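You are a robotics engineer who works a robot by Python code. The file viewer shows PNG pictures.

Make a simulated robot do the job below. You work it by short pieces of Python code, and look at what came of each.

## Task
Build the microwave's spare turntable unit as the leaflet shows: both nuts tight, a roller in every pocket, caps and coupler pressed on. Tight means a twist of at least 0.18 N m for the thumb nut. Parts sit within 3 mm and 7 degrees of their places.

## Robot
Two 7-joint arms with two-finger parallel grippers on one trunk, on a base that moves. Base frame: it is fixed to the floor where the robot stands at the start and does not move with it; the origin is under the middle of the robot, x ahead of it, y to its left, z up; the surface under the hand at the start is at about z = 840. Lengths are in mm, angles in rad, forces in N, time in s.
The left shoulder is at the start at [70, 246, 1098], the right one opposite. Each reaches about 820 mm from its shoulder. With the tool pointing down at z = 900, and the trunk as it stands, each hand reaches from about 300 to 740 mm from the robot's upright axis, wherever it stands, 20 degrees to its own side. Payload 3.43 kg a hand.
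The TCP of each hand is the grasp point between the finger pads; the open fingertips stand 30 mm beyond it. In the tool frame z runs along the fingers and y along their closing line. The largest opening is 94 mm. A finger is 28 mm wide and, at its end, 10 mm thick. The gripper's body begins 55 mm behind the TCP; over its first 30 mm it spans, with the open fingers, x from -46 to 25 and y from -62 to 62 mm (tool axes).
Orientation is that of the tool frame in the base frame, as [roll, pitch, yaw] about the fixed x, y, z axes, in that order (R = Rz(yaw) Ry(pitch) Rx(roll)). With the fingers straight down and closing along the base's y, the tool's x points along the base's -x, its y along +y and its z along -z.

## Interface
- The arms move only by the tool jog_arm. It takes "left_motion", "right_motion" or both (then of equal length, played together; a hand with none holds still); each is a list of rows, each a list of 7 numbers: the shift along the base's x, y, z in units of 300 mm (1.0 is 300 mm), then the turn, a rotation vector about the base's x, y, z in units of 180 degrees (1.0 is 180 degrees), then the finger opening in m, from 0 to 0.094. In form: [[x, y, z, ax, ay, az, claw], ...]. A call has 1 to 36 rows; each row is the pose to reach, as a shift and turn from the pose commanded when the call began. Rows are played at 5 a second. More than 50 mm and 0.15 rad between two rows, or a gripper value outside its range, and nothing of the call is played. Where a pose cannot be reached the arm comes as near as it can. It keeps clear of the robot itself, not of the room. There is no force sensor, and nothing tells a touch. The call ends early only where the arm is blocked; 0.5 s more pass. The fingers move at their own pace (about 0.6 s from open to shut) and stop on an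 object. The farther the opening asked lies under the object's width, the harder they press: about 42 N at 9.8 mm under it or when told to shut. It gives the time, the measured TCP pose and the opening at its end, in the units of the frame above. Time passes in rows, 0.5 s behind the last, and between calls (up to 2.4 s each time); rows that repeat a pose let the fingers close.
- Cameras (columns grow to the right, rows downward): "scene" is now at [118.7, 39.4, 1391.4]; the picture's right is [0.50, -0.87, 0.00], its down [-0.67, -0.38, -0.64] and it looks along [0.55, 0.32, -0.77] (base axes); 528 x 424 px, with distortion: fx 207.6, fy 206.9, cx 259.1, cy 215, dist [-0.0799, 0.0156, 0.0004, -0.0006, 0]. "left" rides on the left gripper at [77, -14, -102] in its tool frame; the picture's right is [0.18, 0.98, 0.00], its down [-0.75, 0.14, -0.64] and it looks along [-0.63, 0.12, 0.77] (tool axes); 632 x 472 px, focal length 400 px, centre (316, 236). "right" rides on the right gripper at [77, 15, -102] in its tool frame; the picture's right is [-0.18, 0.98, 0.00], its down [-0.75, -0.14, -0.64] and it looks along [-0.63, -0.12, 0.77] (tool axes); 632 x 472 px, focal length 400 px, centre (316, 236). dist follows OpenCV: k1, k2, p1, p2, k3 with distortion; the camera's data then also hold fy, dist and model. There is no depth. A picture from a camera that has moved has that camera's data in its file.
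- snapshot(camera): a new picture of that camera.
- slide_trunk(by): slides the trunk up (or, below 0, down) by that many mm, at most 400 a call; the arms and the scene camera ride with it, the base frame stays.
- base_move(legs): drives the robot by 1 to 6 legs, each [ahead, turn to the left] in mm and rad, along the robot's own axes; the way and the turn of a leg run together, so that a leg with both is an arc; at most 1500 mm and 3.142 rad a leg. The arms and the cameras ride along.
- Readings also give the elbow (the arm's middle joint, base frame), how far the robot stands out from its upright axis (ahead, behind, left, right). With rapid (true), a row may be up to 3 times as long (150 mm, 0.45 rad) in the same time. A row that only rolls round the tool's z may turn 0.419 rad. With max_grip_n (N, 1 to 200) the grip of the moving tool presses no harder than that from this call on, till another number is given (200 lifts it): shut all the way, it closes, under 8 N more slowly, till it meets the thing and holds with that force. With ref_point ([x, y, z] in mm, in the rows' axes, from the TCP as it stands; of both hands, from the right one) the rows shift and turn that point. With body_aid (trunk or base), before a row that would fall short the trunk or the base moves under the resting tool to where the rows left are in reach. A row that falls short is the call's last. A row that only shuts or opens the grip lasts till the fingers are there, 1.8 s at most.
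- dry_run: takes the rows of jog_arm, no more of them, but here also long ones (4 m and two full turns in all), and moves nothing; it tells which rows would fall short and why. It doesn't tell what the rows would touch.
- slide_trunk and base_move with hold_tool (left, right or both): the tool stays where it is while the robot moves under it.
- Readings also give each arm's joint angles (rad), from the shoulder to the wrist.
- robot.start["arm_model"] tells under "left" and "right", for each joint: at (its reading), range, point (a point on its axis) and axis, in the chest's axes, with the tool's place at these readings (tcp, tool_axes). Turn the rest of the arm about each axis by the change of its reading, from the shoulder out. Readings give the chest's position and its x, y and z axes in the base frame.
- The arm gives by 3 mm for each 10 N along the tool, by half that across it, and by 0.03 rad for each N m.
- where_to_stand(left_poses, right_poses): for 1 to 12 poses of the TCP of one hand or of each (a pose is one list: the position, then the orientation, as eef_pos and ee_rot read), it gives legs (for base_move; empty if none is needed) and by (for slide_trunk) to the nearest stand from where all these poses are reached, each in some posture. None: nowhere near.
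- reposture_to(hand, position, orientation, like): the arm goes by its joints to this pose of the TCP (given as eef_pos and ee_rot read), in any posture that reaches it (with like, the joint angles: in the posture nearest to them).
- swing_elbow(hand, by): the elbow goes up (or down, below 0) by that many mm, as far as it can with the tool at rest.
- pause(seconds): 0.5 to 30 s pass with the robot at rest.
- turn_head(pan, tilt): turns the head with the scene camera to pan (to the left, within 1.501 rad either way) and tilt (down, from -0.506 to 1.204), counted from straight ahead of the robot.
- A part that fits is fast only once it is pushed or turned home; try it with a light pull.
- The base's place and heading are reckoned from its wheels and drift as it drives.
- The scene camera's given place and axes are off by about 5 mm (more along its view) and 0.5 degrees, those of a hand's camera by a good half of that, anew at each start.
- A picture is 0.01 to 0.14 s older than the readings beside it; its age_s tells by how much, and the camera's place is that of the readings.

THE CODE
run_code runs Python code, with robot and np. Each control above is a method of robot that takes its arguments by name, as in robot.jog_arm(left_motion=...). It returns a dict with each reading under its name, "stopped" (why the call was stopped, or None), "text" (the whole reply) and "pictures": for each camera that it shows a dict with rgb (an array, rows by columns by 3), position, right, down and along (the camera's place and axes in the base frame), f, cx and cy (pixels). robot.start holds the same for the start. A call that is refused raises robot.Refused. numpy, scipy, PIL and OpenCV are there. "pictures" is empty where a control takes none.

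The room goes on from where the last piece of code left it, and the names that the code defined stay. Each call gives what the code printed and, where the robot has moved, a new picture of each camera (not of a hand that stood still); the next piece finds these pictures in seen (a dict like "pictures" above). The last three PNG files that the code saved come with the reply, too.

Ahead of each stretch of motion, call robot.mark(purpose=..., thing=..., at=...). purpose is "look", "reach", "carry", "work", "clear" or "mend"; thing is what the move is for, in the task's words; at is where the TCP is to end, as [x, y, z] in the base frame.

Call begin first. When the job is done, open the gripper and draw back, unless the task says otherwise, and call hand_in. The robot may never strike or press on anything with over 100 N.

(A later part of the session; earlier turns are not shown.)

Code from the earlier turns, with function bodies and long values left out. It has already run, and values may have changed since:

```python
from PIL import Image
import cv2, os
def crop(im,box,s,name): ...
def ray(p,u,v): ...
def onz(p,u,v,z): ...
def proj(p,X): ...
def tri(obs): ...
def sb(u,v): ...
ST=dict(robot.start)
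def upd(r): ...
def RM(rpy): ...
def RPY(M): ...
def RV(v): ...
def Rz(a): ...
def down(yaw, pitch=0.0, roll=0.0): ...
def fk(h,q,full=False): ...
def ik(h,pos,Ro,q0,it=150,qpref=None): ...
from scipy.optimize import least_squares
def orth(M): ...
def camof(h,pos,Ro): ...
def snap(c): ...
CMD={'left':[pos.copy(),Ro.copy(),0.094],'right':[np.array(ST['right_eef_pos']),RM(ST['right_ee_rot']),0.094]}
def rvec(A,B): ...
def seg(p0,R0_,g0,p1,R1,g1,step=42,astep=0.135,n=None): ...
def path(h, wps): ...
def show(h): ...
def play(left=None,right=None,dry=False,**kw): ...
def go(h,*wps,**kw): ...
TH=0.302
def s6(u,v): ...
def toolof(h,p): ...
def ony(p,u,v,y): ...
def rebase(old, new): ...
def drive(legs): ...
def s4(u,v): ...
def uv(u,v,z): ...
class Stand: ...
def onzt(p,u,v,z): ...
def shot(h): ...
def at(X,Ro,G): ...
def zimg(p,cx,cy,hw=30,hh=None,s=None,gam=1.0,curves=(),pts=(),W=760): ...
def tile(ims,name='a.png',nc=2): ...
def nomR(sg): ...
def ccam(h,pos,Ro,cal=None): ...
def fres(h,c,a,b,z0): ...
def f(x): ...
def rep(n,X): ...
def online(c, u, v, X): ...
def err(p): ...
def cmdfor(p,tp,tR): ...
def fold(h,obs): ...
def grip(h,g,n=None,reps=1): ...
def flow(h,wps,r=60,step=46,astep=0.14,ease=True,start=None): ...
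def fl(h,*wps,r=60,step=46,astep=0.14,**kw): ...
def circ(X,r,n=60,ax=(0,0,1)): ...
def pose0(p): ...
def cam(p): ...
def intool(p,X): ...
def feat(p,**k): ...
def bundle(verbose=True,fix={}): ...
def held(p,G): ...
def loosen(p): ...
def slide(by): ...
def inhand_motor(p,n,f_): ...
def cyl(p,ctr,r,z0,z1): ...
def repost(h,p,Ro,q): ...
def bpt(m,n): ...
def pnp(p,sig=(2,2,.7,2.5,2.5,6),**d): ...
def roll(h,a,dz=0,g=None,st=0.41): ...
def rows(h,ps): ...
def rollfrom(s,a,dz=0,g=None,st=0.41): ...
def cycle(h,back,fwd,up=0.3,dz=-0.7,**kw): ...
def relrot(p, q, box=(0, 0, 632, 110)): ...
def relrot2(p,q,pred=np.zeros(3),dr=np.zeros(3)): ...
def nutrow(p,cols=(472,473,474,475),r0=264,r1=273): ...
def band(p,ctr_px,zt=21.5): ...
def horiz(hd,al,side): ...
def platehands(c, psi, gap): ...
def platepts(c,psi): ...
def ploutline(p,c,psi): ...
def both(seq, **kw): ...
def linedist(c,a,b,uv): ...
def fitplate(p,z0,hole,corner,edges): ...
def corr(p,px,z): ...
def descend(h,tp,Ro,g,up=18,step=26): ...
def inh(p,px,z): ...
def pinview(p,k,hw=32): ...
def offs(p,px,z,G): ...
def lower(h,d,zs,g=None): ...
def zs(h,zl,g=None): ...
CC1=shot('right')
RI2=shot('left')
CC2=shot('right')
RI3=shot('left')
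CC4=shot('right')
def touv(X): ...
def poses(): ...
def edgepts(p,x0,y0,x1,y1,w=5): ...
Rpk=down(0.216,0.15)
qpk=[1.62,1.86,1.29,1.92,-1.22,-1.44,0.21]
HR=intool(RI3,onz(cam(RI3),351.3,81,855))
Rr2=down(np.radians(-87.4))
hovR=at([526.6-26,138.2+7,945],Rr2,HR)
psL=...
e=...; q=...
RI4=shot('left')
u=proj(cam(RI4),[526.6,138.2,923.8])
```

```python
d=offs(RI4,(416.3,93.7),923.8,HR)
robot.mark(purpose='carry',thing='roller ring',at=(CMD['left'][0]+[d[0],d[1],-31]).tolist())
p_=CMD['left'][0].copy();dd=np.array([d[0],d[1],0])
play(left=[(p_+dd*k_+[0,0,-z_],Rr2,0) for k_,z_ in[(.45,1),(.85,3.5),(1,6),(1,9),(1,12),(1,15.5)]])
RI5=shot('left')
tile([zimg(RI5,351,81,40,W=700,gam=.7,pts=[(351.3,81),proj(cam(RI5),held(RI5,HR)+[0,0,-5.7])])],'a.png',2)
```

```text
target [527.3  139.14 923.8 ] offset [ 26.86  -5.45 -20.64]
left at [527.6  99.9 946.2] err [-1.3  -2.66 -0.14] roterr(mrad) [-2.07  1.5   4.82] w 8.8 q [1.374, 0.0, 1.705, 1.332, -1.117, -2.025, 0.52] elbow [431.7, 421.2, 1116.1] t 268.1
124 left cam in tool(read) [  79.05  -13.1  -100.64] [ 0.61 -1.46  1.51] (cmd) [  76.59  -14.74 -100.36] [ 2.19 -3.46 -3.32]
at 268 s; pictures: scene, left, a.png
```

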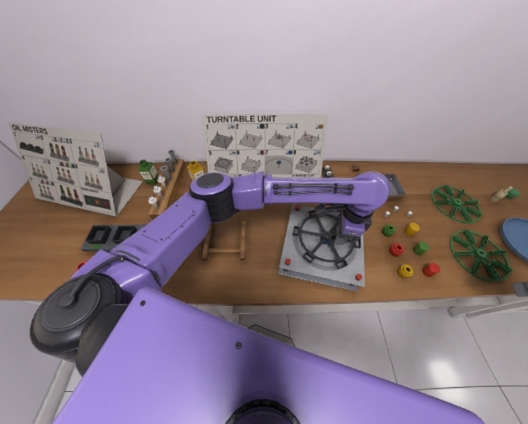

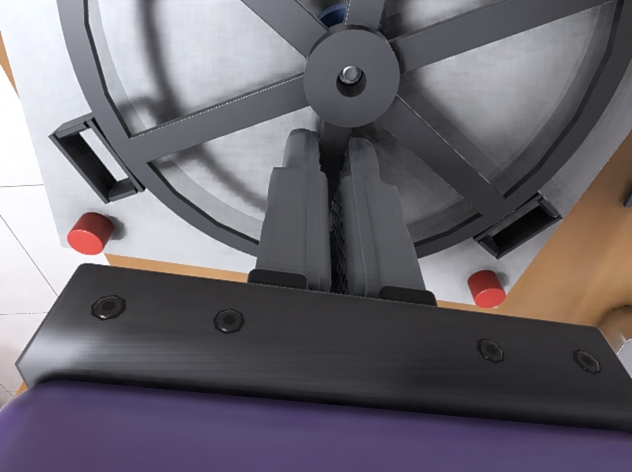

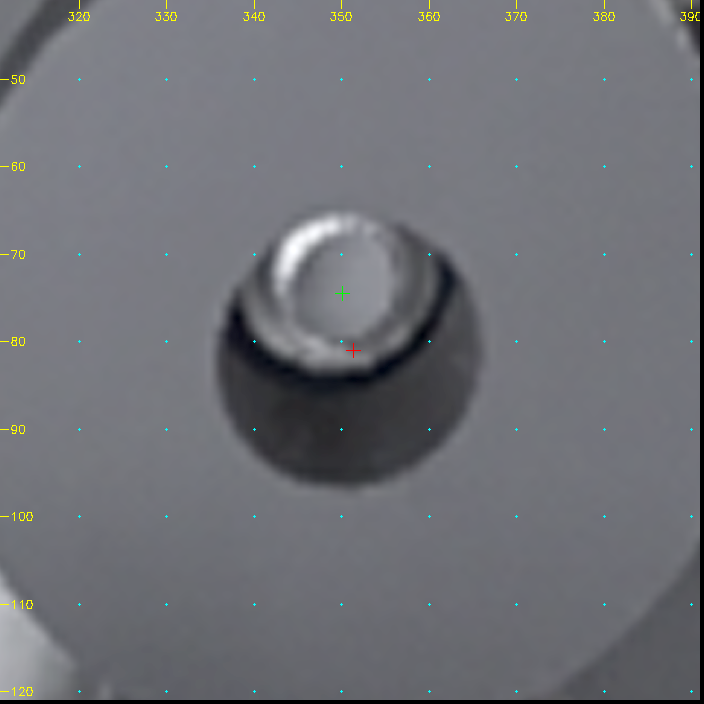

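```python
robot.mark(purpose='carry',thing='roller ring',at=(CMD['left'][0]+[0,0,-15.5]).tolist())
ps=lower('left',[0,0],[6,11,14.2,15.5,15.5]);ps+=[(ps[-1][0],Rr2,.021)]
play(left=ps)
RI6=shot('left')
tile([zimg(RI6,351,81,60,W=700,gam=.7,pts=[(351.3,81)]),RI6['rgb']],'a.png',2)
```

```text
left at [527.4 100.8 929.9] err [-1.5  -1.76 -0.94] roterr(mrad) [-2.12  2.5   3.82] w 20.8 q [1.346, 0.0, 1.7, 1.328, -1.154, -2.005, 0.504] elbow [430.0, 424.8, 1104.3] t 269.8
125 left cam in tool(read) [  79.7   -12.65 -100.83] [-0.17 -0.18 -0.39] (cmd) [ 78.17 -14.27 -99.76] [ 2.42 -2.18 -4.21]
at 270 s; pictures: scene, left, a.png
```

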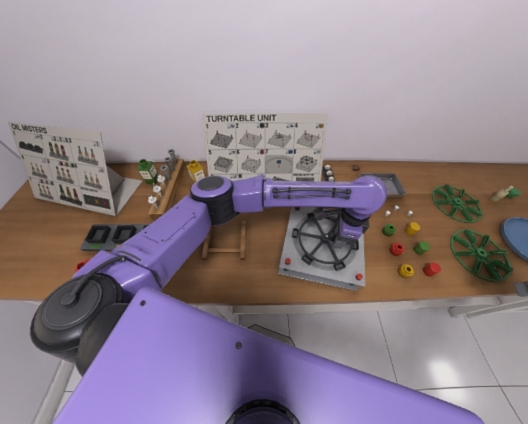

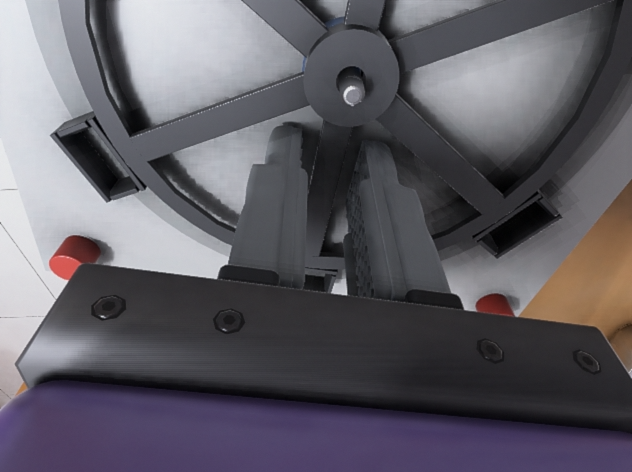

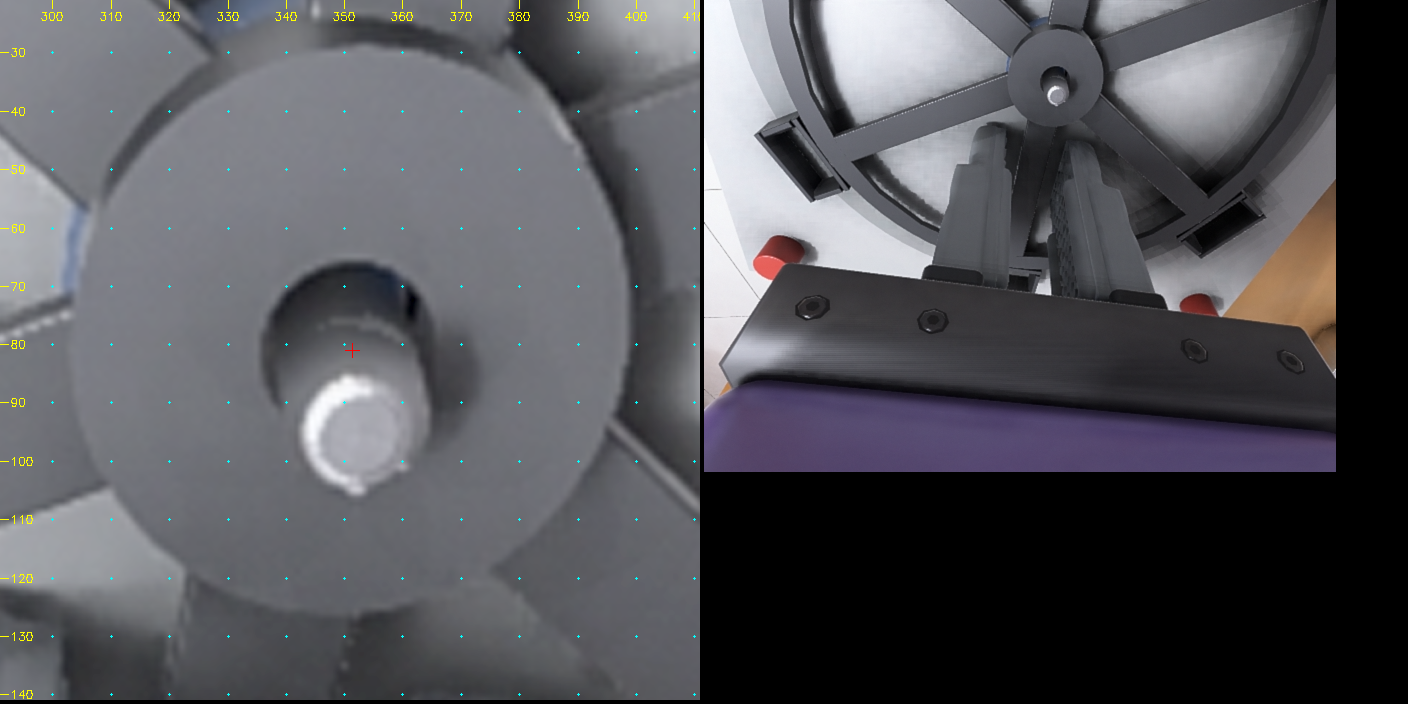

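```python
robot.mark(purpose='clear',thing='roller ring',at=[480,330,1040])
fl('left',dict(p=CMD['left'][0]+[0,0,55],r=28),dict(p=[480,330,1040],R=down(-1.1)))
sc1=snap('scene')
robot.mark(purpose='look',thing='rollers and the floor to the right',at=[446,-307,1040])
r=upd(robot.turn_head(pan=-0.8,tilt=0.95));sc2=snap('scene')
Image.fromarray(cv2.resize(sc2['rgb'],None,fx=2.2,fy=2.2,interpolation=cv2.INTER_CUBIC)).save('b.png')
tile([zimg(sc1,325,243,55,W=740,gam=.9)],'a.png')
print([touv(onz(sc2,*px,0)).round() for px in[(527,100),(527,200),(527,300),(527,423),(400,423)]],ST['stands out'],ST['left_elbow'])
```

```text
left at [ 480.7  327.8 1038.5] err [ 0.7 -2.2 -1.5] roterr(mrad) [-2.07  1.86 -1.59] w 20.8 q [1.585, 0.812, 1.74, 2.103, -0.738, -2.128, 0.99] elbow [384.6, 644.6, 1176.8] t 272.1
[array([-2635., -4953.,     0.]), array([-1795., -2111.,     0.]), array([-1457.,  -929.,     0.]), array([-1228.,  -168.,     0.]), array([-607.,  103.,    0.])] [466.0, 272.0, 503.0, 606.0] [384.6, 644.6, 1176.8]
at 274 s; pictures: scene, left, b.png, a.png
```

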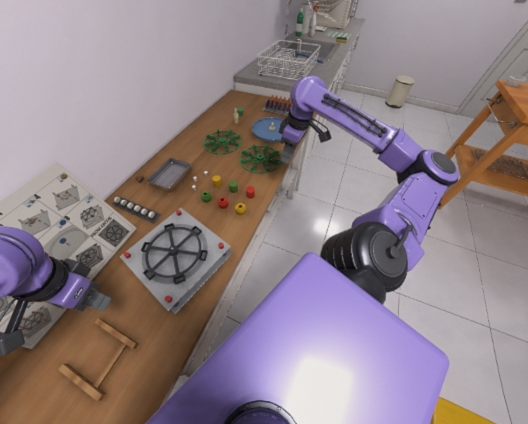

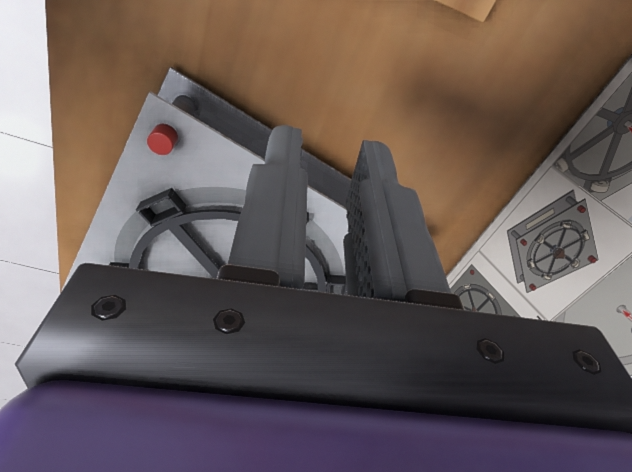

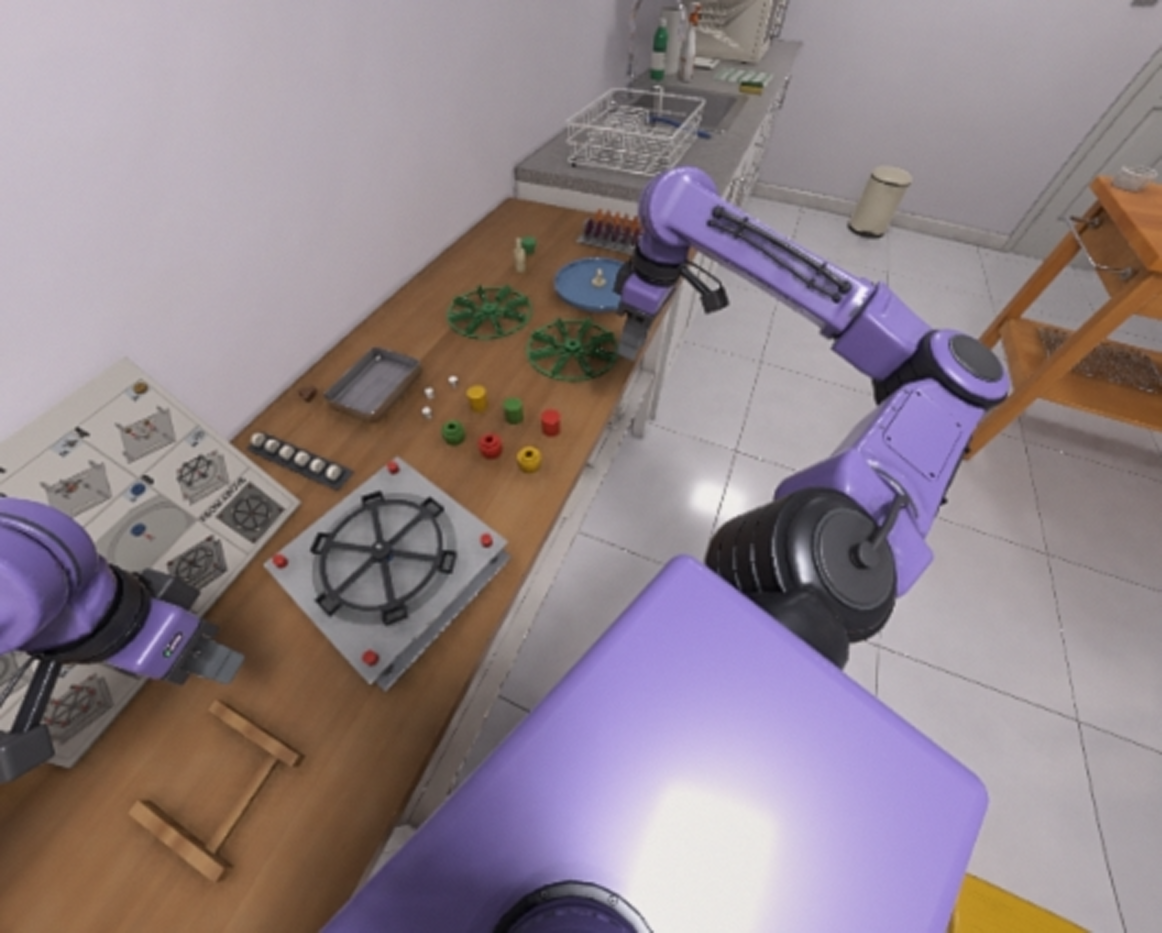

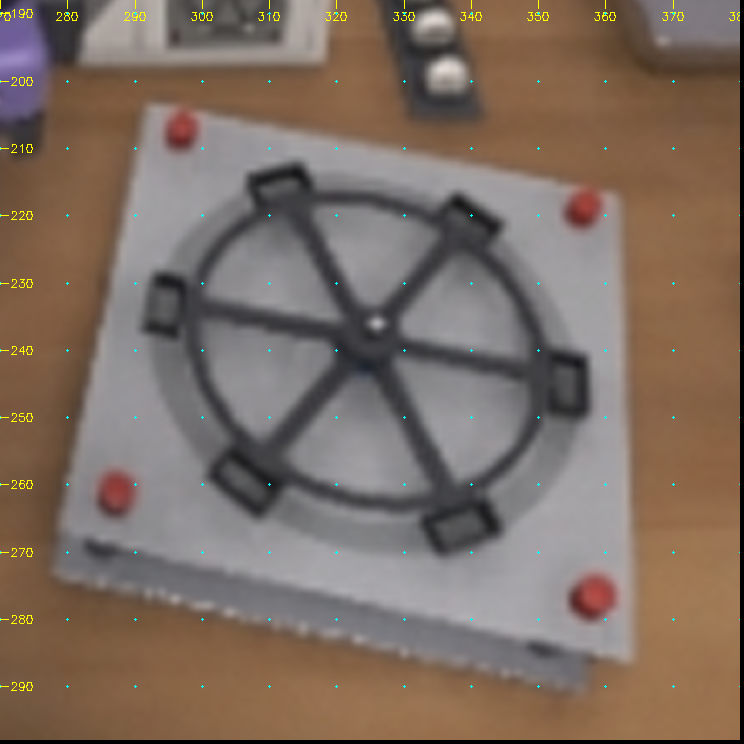

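```python
for z in(0,300,450,750,900): print(z,[touv(onz(sc2,*px,z))[:2].round() for px in[(440,397.5),(433,423),(492,423)]])
print('trolley foot',touv(onz(sc2,438,208,0)).round(),'top',touv(onz(sc2,497,83,850)).round())
tile([zimg(sc2,470,390,55,W=740)],'a.png')
```

```text
0 [array([-815.,  -94.]), array([-773.,   36.]), array([-1064.,   -90.])]
300 [array([-604.,  -52.]), array([-571.,   51.]), array([-802.,  -49.])]
450 [array([-499.,  -31.]), array([-470.,   59.]), array([-671.,  -28.])]
750 [array([-288.,   11.]), array([-268.,   74.]), array([-409.,   13.])]
900 [array([-183.,   32.]), array([-167.,   82.]), array([-278.,   34.])]
trolley foot [ -880. -1591.     0.] top [ -855. -2270.   850.]
at 274 s; pictures: a.png
```

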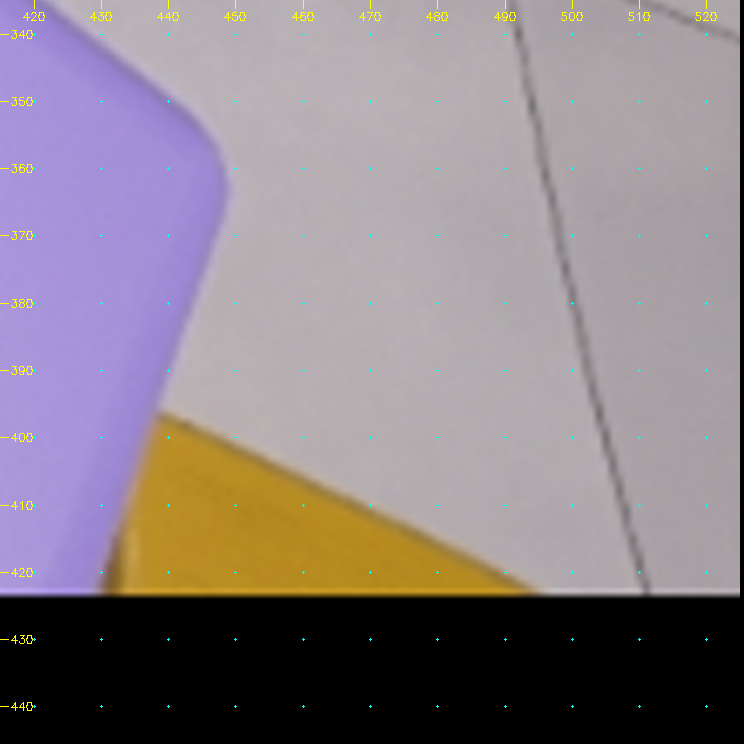

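```python
robot.mark(purpose='look',thing='room behind the robot',at=[446,-307,1040])
r=upd(robot.turn_head(pan=-1.5,tilt=0.95));sc3=snap('scene')
Image.fromarray(cv2.resize(sc3['rgb'],None,fx=2.2,fy=2.2,interpolation=cv2.INTER_CUBIC)).save('b.png');print(touv(sc2['position']),touv(sc3['position']))
```

```text
[ 207.24  110.15 1456.  ] [ 155.97  106.95 1456.  ]
at 275 s; pictures: scene, b.png
```

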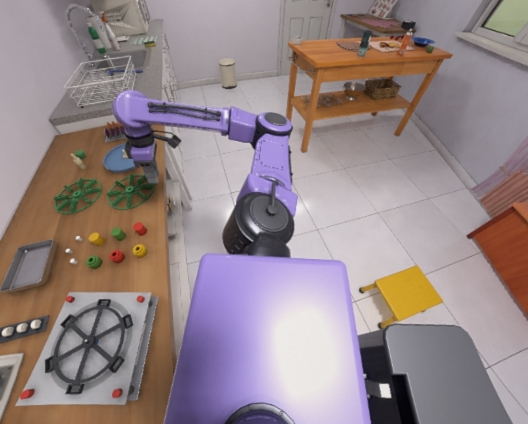

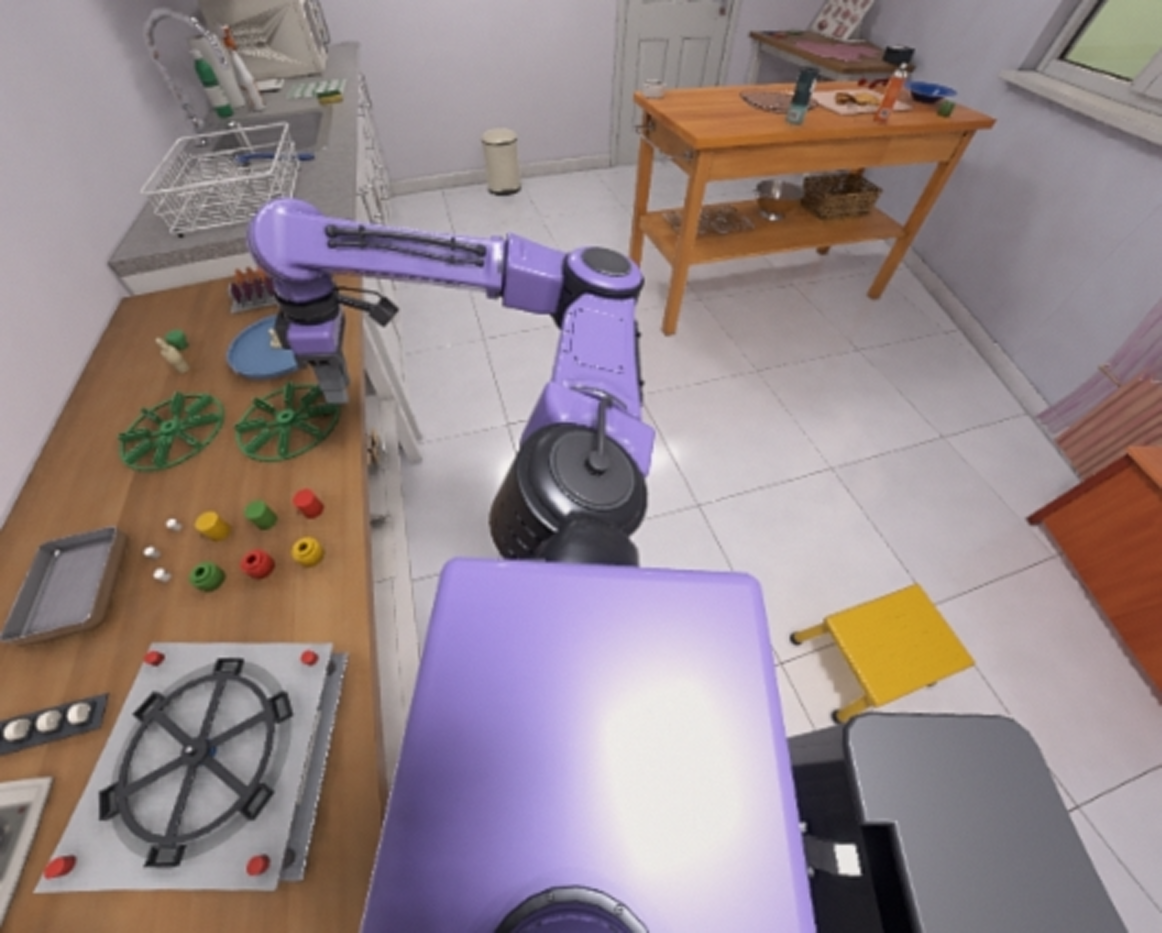

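```python
X=uv(651,-22,1040)
robot.mark(purpose='reach',thing='rollers (drive to a stand that reaches the rack)',at=X.round().tolist())
r=upd(robot.turn_head(pan=-1.0,tilt=0.95))
r=drive([[0,TH+1.571+0.035+0.055]])
sc4=snap('scene')
Image.fromarray(cv2.resize(sc4['rgb'],None,fx=2.2,fy=2.2,interpolation=cv2.INTER_CUBIC)).save('b.png')
```

```text
clock: 281.9
left_eef_pos: [-182.4, 572.6, 1036.9]
left_ee_rot: [-3.14, 0.0, -2.289]
left_width: 20.8
left_joint angles: [1.587, 0.81, 1.737, 2.101, -0.738, -2.124, 0.988]
left_elbow: [-441.2, 362.1, 1178.2]
right_eef_pos: [417.9, 777.2, 1040.0]
right_ee_rot: [-3.14, 0.154, -0.968]
right_width: 24.3
right_joint angles: [1.953, 1.738, 1.401, 1.88, -0.887, -2.002, 0.538]
right_elbow: [555.9, 448.8, 1157.0]
trunk travel left (down, up): [-748.0, 92.0]
robot x, y, heading: [62.8, 228.0, 1.897]
stands out: [466.0, 272.0, 503.0, 606.0]
chest position: [66.9, 226.1, 1166.9]
chest axes: [[-0.3199, 0.9475, -0.0001], [-0.9475, -0.3199, 0.0001], [0.0, 0.0001, 1.0]]
head pan, tilt: [-1.002, 0.951]
left at [-182.4  572.6 1036.9] err [ 4.02 -0.88 -3.1 ] roterr(mrad) [-1.05 -1.2   0.59] w 20.8 q [1.587, 0.81, 1.737, 2.101, -0.738, -2.124, 0.988] elbow [-441.2, 362.1, 1178.2] t 281.9
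right at [ 417.9  777.2 1040. ] err [ 0.4  -1.71  0.  ] roterr(mrad) [4.19 0.96 5.35] w 24.3 q [1.953, 1.738, 1.401, 1.88, -0.887, -2.002, 0.538] elbow [555.9, 448.8, 1157.0] t 281.9
at 282 s; pictures: scene, right, left, b.png
```

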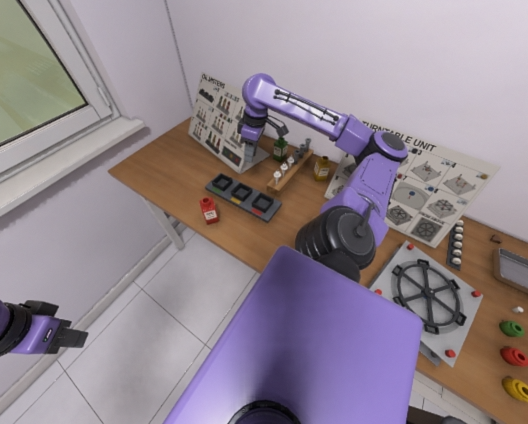

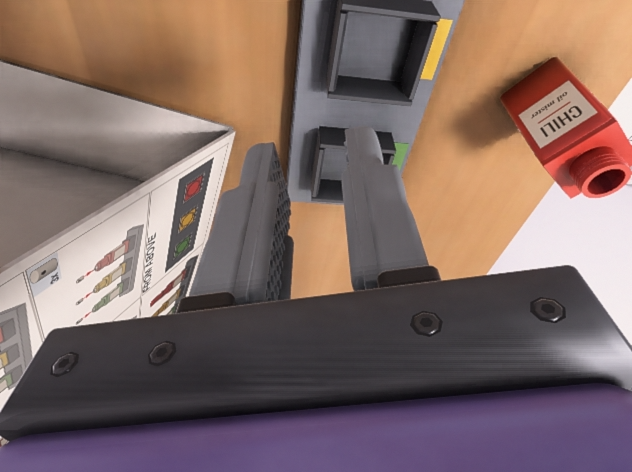

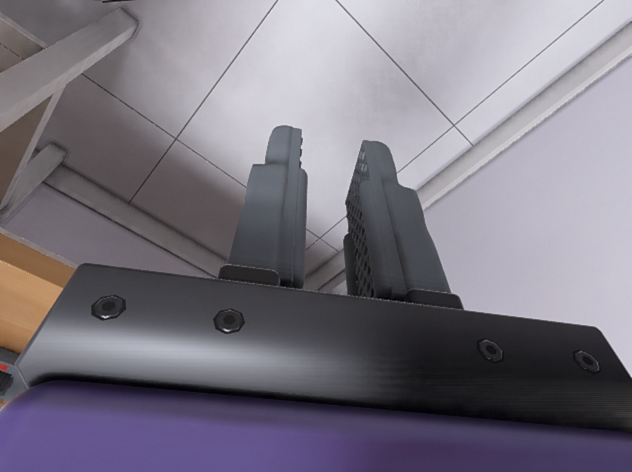

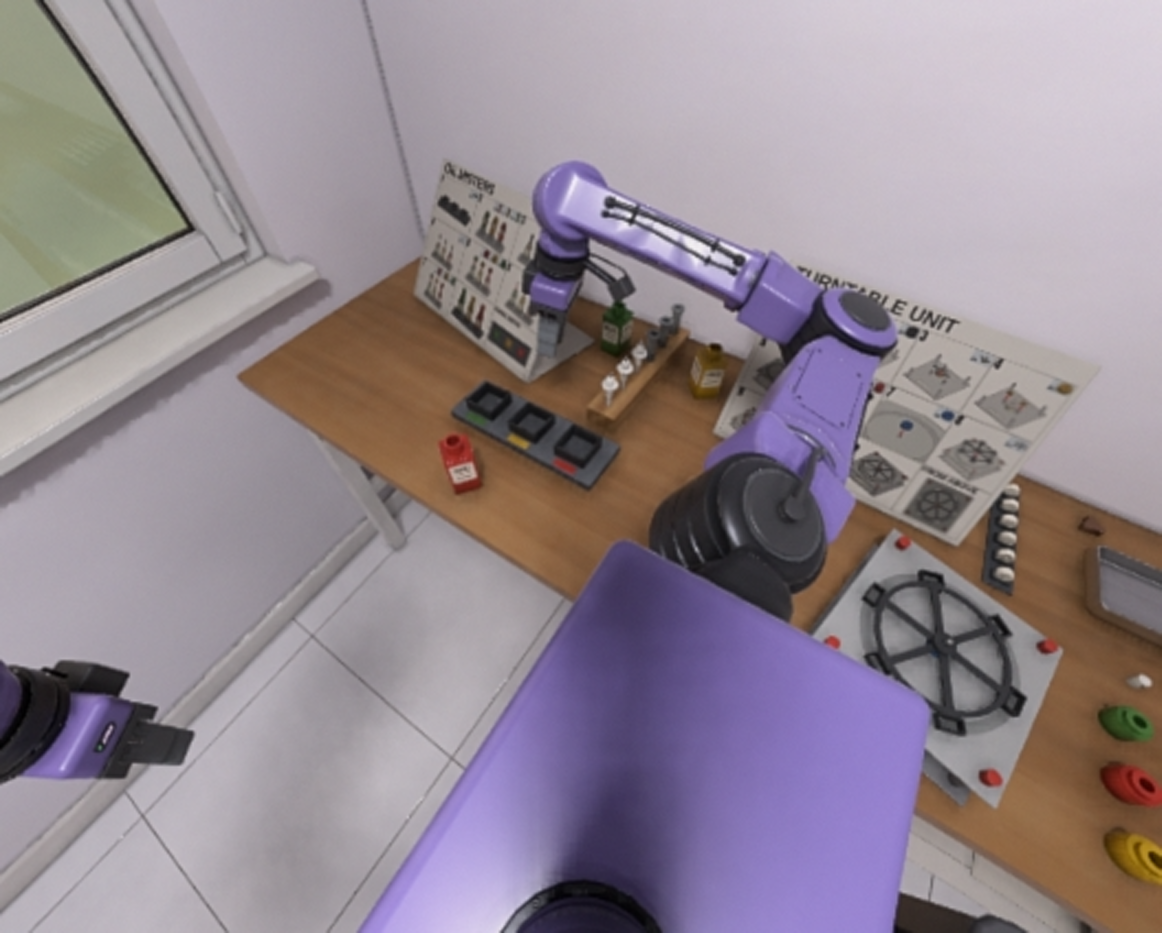

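```python
E_=[touv(onz(sc4,*px,840)) for px in[(109,171.5),(255,269),(418,371),(490,421)]];print(np.round(E_))
print(touv(onz(sc4,429,291,923)),touv(onz(sc4,456.5,261,860)),touv(np.r_[ST['robot x, y, heading'][:2],0]))
tile([zimg(sc4,455,395,45,W=600),zimg(sc4,240,255,45,W=600)],'a.png')
```

```text
[[ 378. 1231.  840.]
 [ 378.  429.  840.]
 [ 379.  -65.  840.]
 [ 371. -223.  840.]]
[552.05  -7.09 923.  ] [ 749.34 -108.03  860.  ] [127.77 199.     0.  ]
at 282 s; pictures: a.png
```

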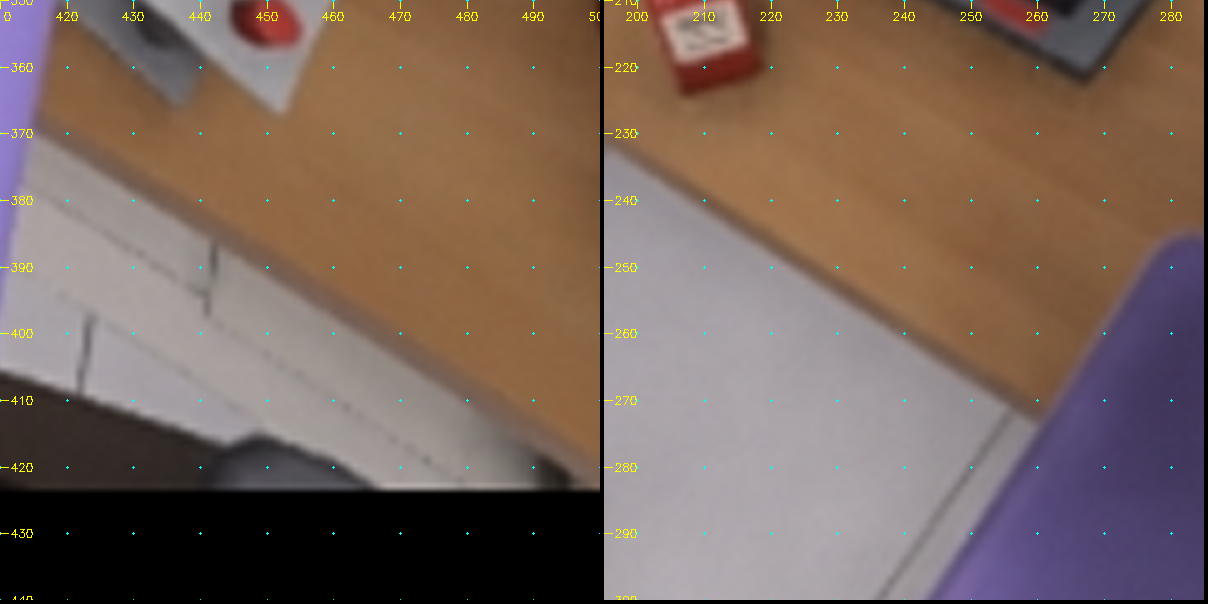

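```python
robot.mark(purpose='reach',thing='rollers (drive to a stand that reaches the rack)',at=uv(645,-22,1040).round().tolist())
r=drive([[-640,0]])
sc5=snap('scene');RO0=shot('right')
Image.fromarray(cv2.resize(sc5['rgb'],None,fx=2.2,fy=2.2,interpolation=cv2.INTER_CUBIC)).save('b.png')
print(touv(np.r_[ST['robot x, y, heading'][:2],0]),touv(CMD['right'][0]))
```

```text
clock: 285.6
left_eef_pos: [18.1, -47.3, 1036.3]
left_ee_rot: [-3.139, -0.003, -2.275]
left_width: 20.8
left_joint angles: [1.587, 0.81, 1.737, 2.101, -0.738, -2.124, 0.988]
left_elbow: [-236.9, -260.5, 1175.9]
right_eef_pos: [617.0, 166.2, 1039.6]
right_ee_rot: [3.141, 0.152, -0.955]
right_width: 24.3
right_joint angles: [1.953, 1.737, 1.401, 1.878, -0.887, -2.002, 0.538]
right_elbow: [759.4, -158.6, 1156.8]
trunk travel left (down, up): [-748.0, 92.0]
robot x, y, heading: [271.2, -390.6, 1.909]
stands out: [467.0, 272.0, 503.0, 606.0]
chest position: [271.8, -390.1, 1167.4]
chest axes: [[-0.3328, 0.943, -0.0011], [-0.943, -0.3328, 0.0001], [-0.0002, 0.001, 1.0]]
head pan, tilt: [-1.002, 0.951]
left at [  18.1  -47.3 1036.3] err [ 0.25  0.84 -3.7 ] roterr(mrad) [-3.96 -0.03  2.6 ] w 20.8 q [1.587, 0.81, 1.737, 2.101, -0.738, -2.124, 0.988] elbow [-236.9, -260.5, 1175.9] t 285.6
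right at [ 617.   166.2 1039.6] err [-2.27  1.67 -0.4 ] roterr(mrad) [1.3  1.63 6.68] w 24.3 q [1.953, 1.737, 1.401, 1.878, -0.887, -2.002, 0.538] elbow [759.4, -158.6, 1156.8] t 285.6
126 right cam in tool(read) [  75.42   12.66 -100.88] [2.45 1.54 0.12] (cmd) [ 73.12  12.9  -99.95] [ 0.88 -0.46 -6.4 ]
[ 142.75 -453.59    0.  ] [ 640.18  -27.11 1040.  ]
at 286 s; pictures: scene, right, left, b.png
```

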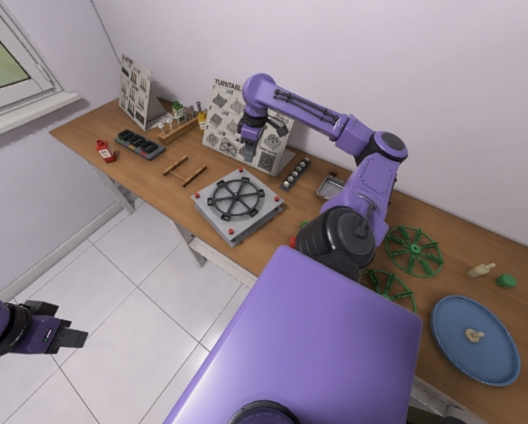

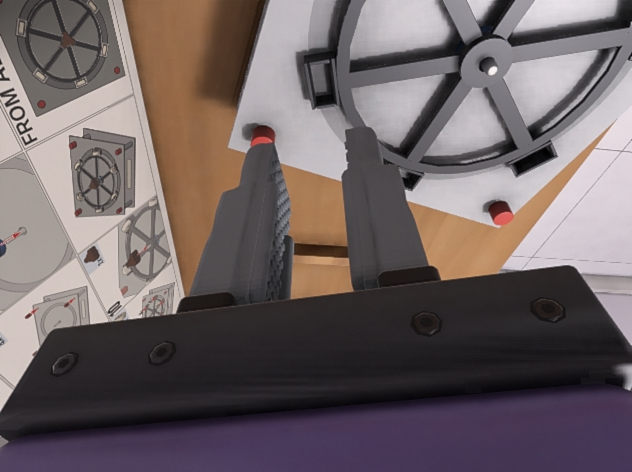

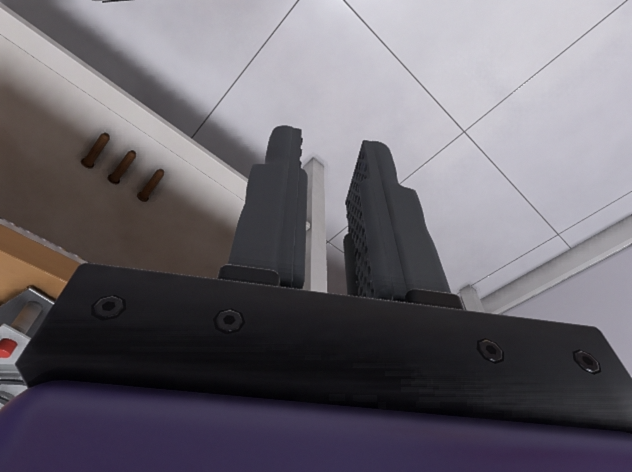

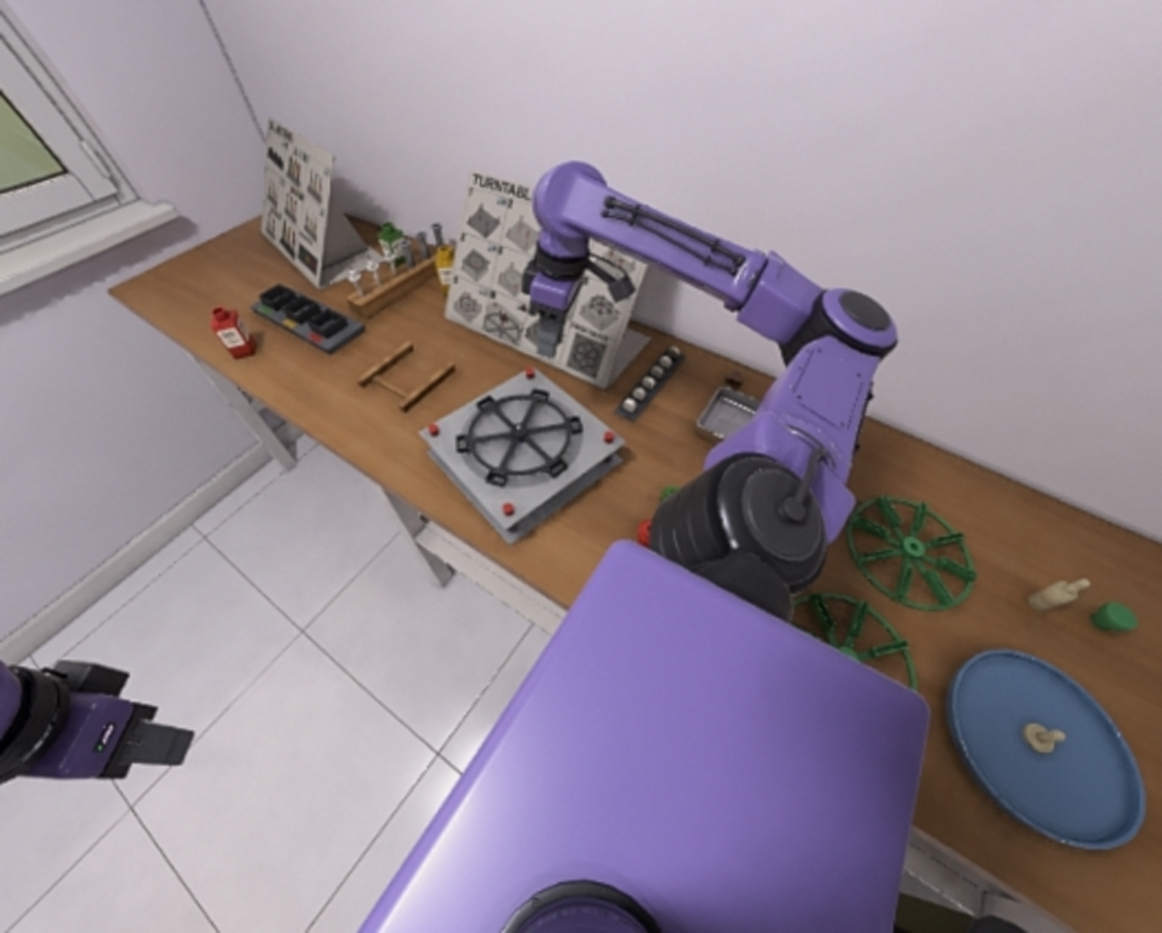

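```python
fold('right',[RO0])
tile([zimg(RO0,488,65,30,W=480,gam=.8),zimg(RO0,500,212,25,W=480,gam=.8),zimg(RO0,263,135,25,W=480,gam=.8),zimg(RO0,320,80,40,W=480,gam=.6),zimg(RO0,534,160,35,W=480,gam=.6),zimg(sc5,296,174,25,W=480,gam=.8)],'a.png',3)
```

```text
fold right [-1.59  3.24 -0.82] [-0.35 -1.23 -6.46]
at 286 s; pictures: a.png
```

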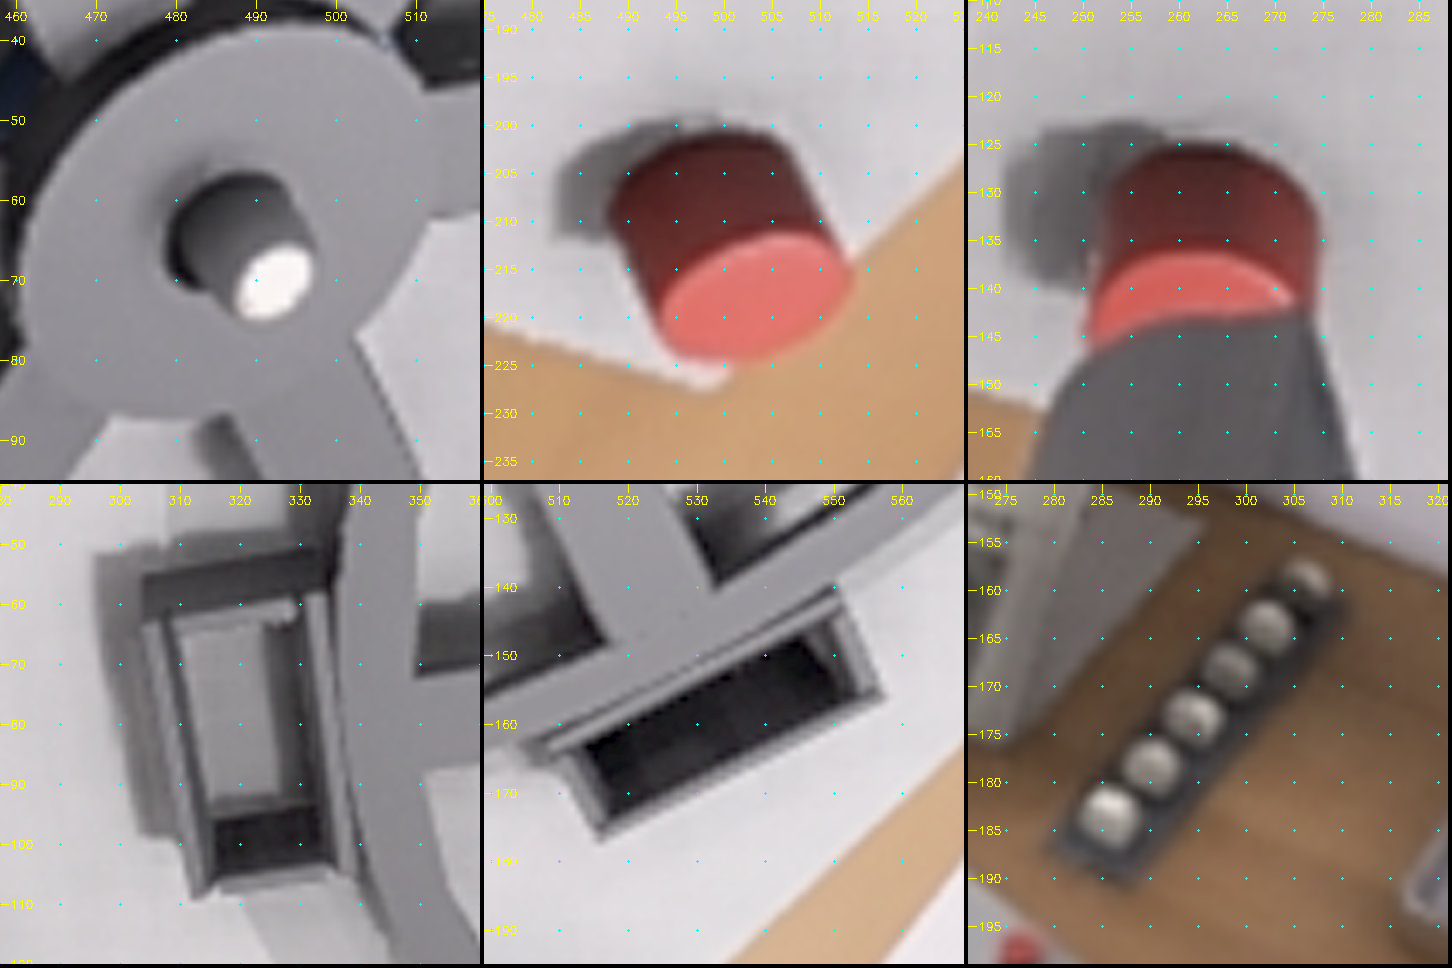

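```python
c=cam(RO0)
new=np.array([onz(c,492.2,70.3,923.8),onz(c,503,218.3,910),onz(c,262.3,145,910)]);old=np.array([[526.6,137.4,923.8],[423.3,232.7,910],[622.8,241.2,910]])
print(new,new-old)
def rigid(a,b):
    ca,cb=a.mean(0),b.mean(0);A_=(a-ca)[:,:2];B_=(b-cb)[:,:2]
    th=np.arctan2((A_[:,0]*B_[:,1]-A_[:,1]*B_[:,0]).sum(),(A_*B_).sum());return th,ca,cb
th_,ca_,cb_=rigid(old,new);o2n=lambda X:(Rz(th_)@(np.array(X)-ca_))+cb_
print(th_,cb_-ca_,[(o2n(a)-b).round(2) for a,b in zip(old,new)])
tile([zimg(RI2,97,158,55,W=740,gam=.55),zimg(RI5,97,158,55,W=740,gam=.6),zimg(CC4,560,85,45,W=740,gam=1.0),zimg(CC1,560,42,55,W=740,gam=1.0)],'a.png',2)
```

```text
[[525.88 135.15 923.8 ]
 [420.97 228.34 910.  ]
 [619.17 239.45 910.  ]] [[-0.72 -2.25  0.  ]
 [-2.33 -4.36  0.  ]
 [-3.63 -1.75  0.  ]]
0.015827619684856853 [-2.23 -2.79  0.  ] [array([-0.46, -0.49,  0.  ]), array([-0.34, -0.03,  0.  ]), array([0.8 , 0.52, 0.  ])]
at 286 s; pictures: a.png
```

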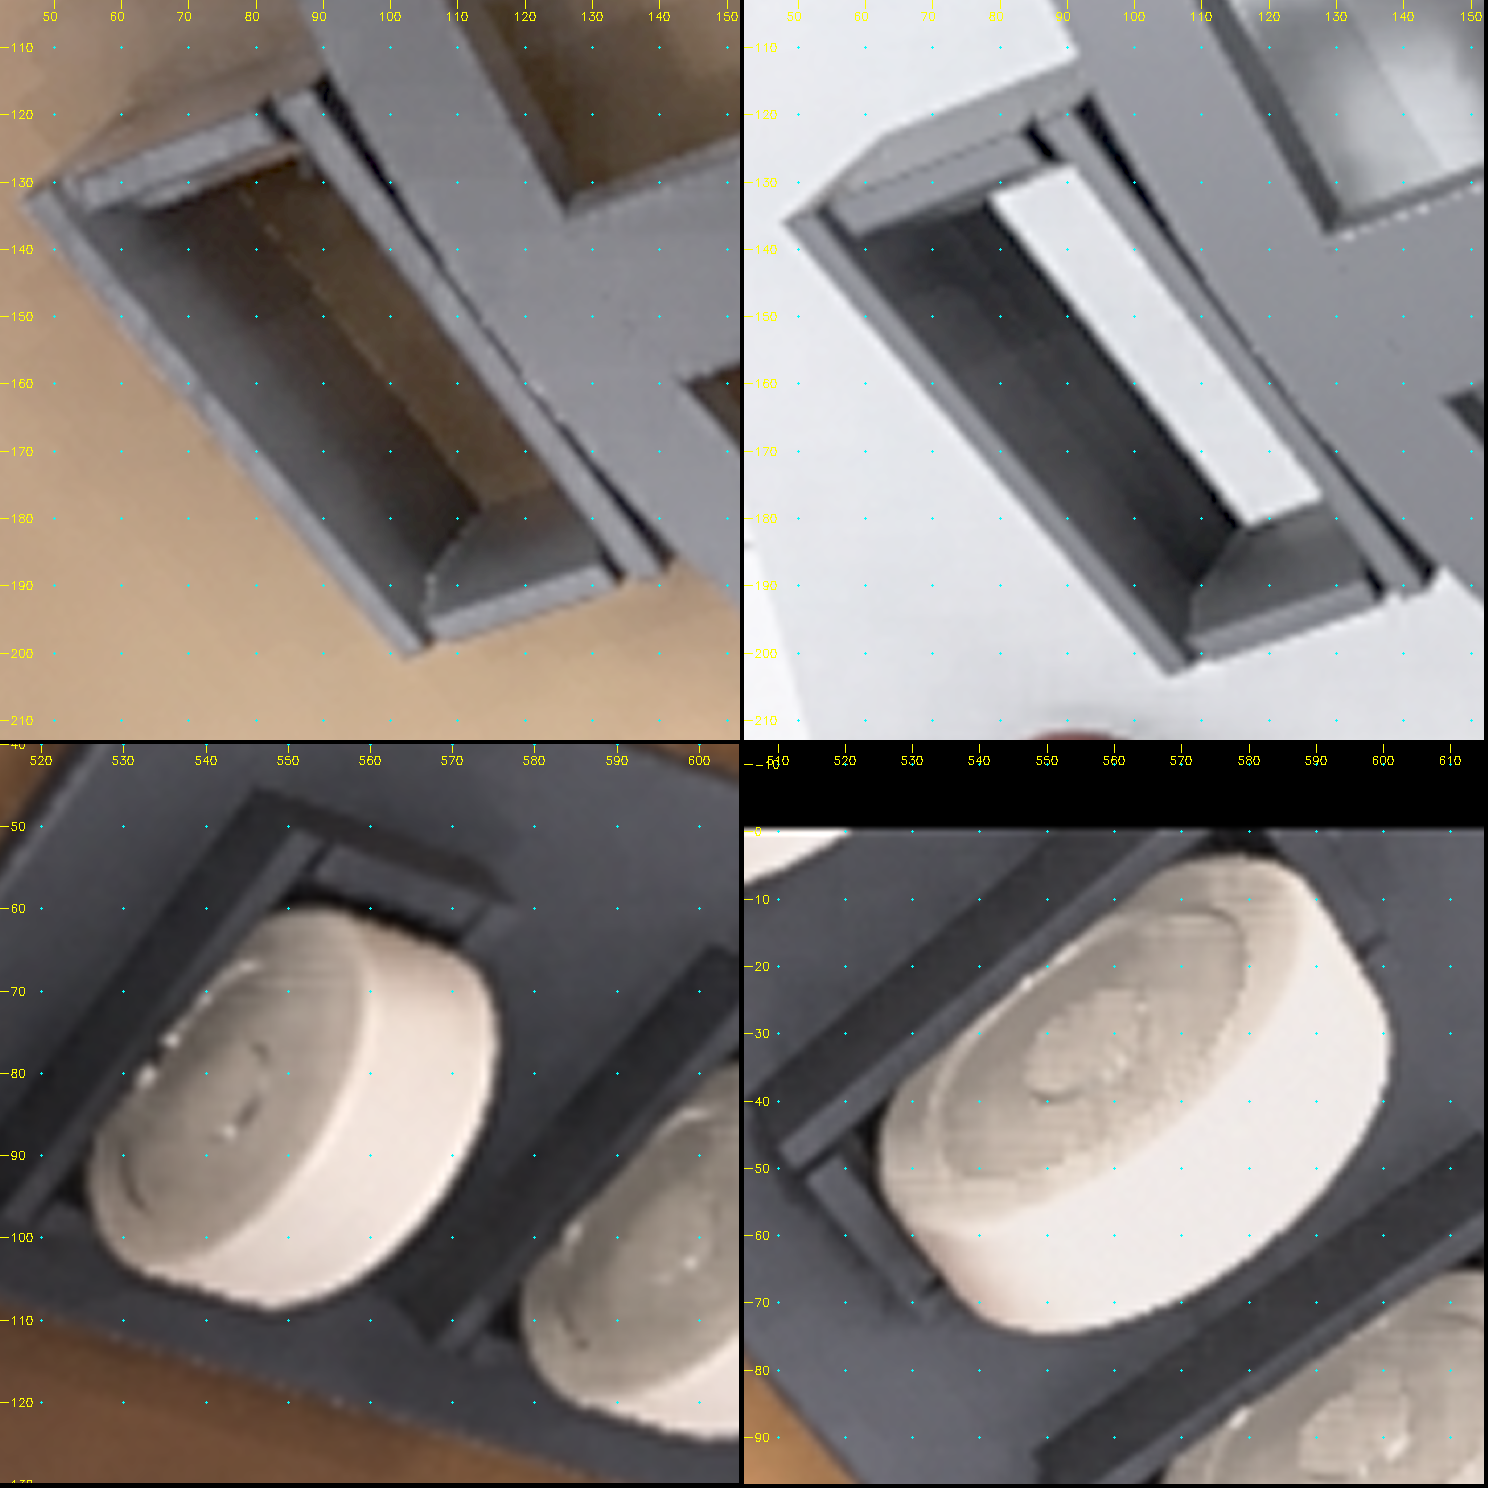

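```python
def rollpts(C_,ax,r,t,n=72):
    ax=np.array(ax,float);return [circ(np.array(C_)+s*ax*t/2,r,n,ax) for s in(-1,1)]
def whitecont(p,seed,thr=None):
    im=p['rgb'].astype(float);s=4
    x0,y0=int(max(seed[0]-75,0)),int(max(seed[1]-75,0));sub=im[y0:int(seed[1]+75),x0:int(seed[0]+75)]
    b=cv2.resize(sub[...,2],None,fx=s,fy=s,interpolation=cv2.INTER_CUBIC)
    m=(b>(thr or 112)).astype(np.uint8);m=cv2.morphologyEx(m,cv2.MORPH_OPEN,cv2.getStructuringElement(2,(21,21)))
    n,lab=cv2.connectedComponents(m);l=lab[int((seed[1]-y0)*s),int((seed[0]-x0)*s)]
    cs,_=cv2.findContours((lab==l).astype(np.uint8),0,1);P=max(cs,key=len)[:,0].astype(float)
    return (P+.5)/s-.5+[x0,y0]
def supp(P,an): return (P@np.array([np.cos(an),np.sin(an)])).max(0)
views=[(CC4,(603,101)),(CC1,(562,40)),(CC2,(575,35))]
conts=[whitecont(p,s_) for p,s_ in views]
def fr(x):
    out=[];ax=[np.cos(x[5]),np.sin(x[5]),0]
    for (p,_),P in zip(views,conts):
        c=cam(p);M=np.vstack([proj(c,k) for k in rollpts(x[:3],ax,x[3],x[4])])
        up=proj(c,x[:3]+[0,0,1])-proj(c,x[:3]);a0_=np.arctan2(up[1],up[0]);an=a0_+np.linspace(-2.0,2.0,41)
        idx=(P@np.array([np.cos(an),np.sin(an)])).argmax(0);ok=(P[idx,1]>1)&(P[idx,0]<630)
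        out.append((supp(M,an)-supp(P,an))*ok)
    return np.concatenate(out)
s=least_squares(fr,np.r_[uv(774,-124,856),12,10,TH],loss='soft_l1',f_scale=.5);x=s.x;print(touv(x[:3]),x[3:],np.sqrt(np.mean(s.fun**2)))
tile([zimg(p,*s_,55,W=490,curves=[P]+[proj(cam(p),k) for k in rollpts(x[:3],[np.cos(x[5]),np.sin(x[5]),0],x[3],x[4])]) for (p,s_),P in zip(views,conts)],'a.png',3)
c=cam(RI5);hb=held(RI5,HR);zt=hb[2]-4.5
def pol(X,a): e=np.array([np.cos(a),np.sin(a)]);d=(X-hb)[:2];return round(d@e,2),round(d@[-e[1],e[0]],2)
a_=np.radians(-87.4-60)
for nm,px,z in[('o1',(47.5,136),zt),('o2',(105.5,203.5),zt),('oi1',(52,133.5),zt),('oi2',(108.5,201.5),zt),('ii1',(86.5,121.5),zt),('ii2',(138.5,191),zt),('io2',(144,189.5),zt),('end top in',(108,197.5),zt-1.5),('end top in2',(135,187.8),zt-1.5),('bot1',(78.5,132),hb[2]-15),('bot2',(117,181.3),hb[2]-15),('bot3',(128,176.7),hb[2]-15),('end1',(60,138),zt-1.5),('end1b',(85,128),zt-1.5)]:
    print(nm,pol(onz(c,*px,z),a_))
```

```text
[ 777.84 -124.84  847.35] [ 9.62 19.03  0.14] 27.27016474613253
o1 (np.float64(101.2), np.float64(-14.52))
o2 (np.float64(100.84), np.float64(14.89))
oi1 (np.float64(99.12), np.float64(-14.75))
oi2 (np.float64(99.17), np.float64(14.49))
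ii1 (np.float64(85.38), np.float64(-14.41))
ii2 (np.float64(85.61), np.float64(14.21))
io2 (np.float64(83.3), np.float64(14.32))
end top in (np.float64(99.4), np.float64(13.57))
end top in2 (np.float64(87.07), np.float64(13.25))
bot1 (np.float64(98.39), np.float64(-9.76))
bot2 (np.float64(98.47), np.float64(12.29))
bot3 (np.float64(93.07), np.float64(11.95))
end1 (np.float64(99.0), np.float64(-12.2))
end1b (np.float64(88.49), np.float64(-12.36))
at 286 s; pictures: a.png
```

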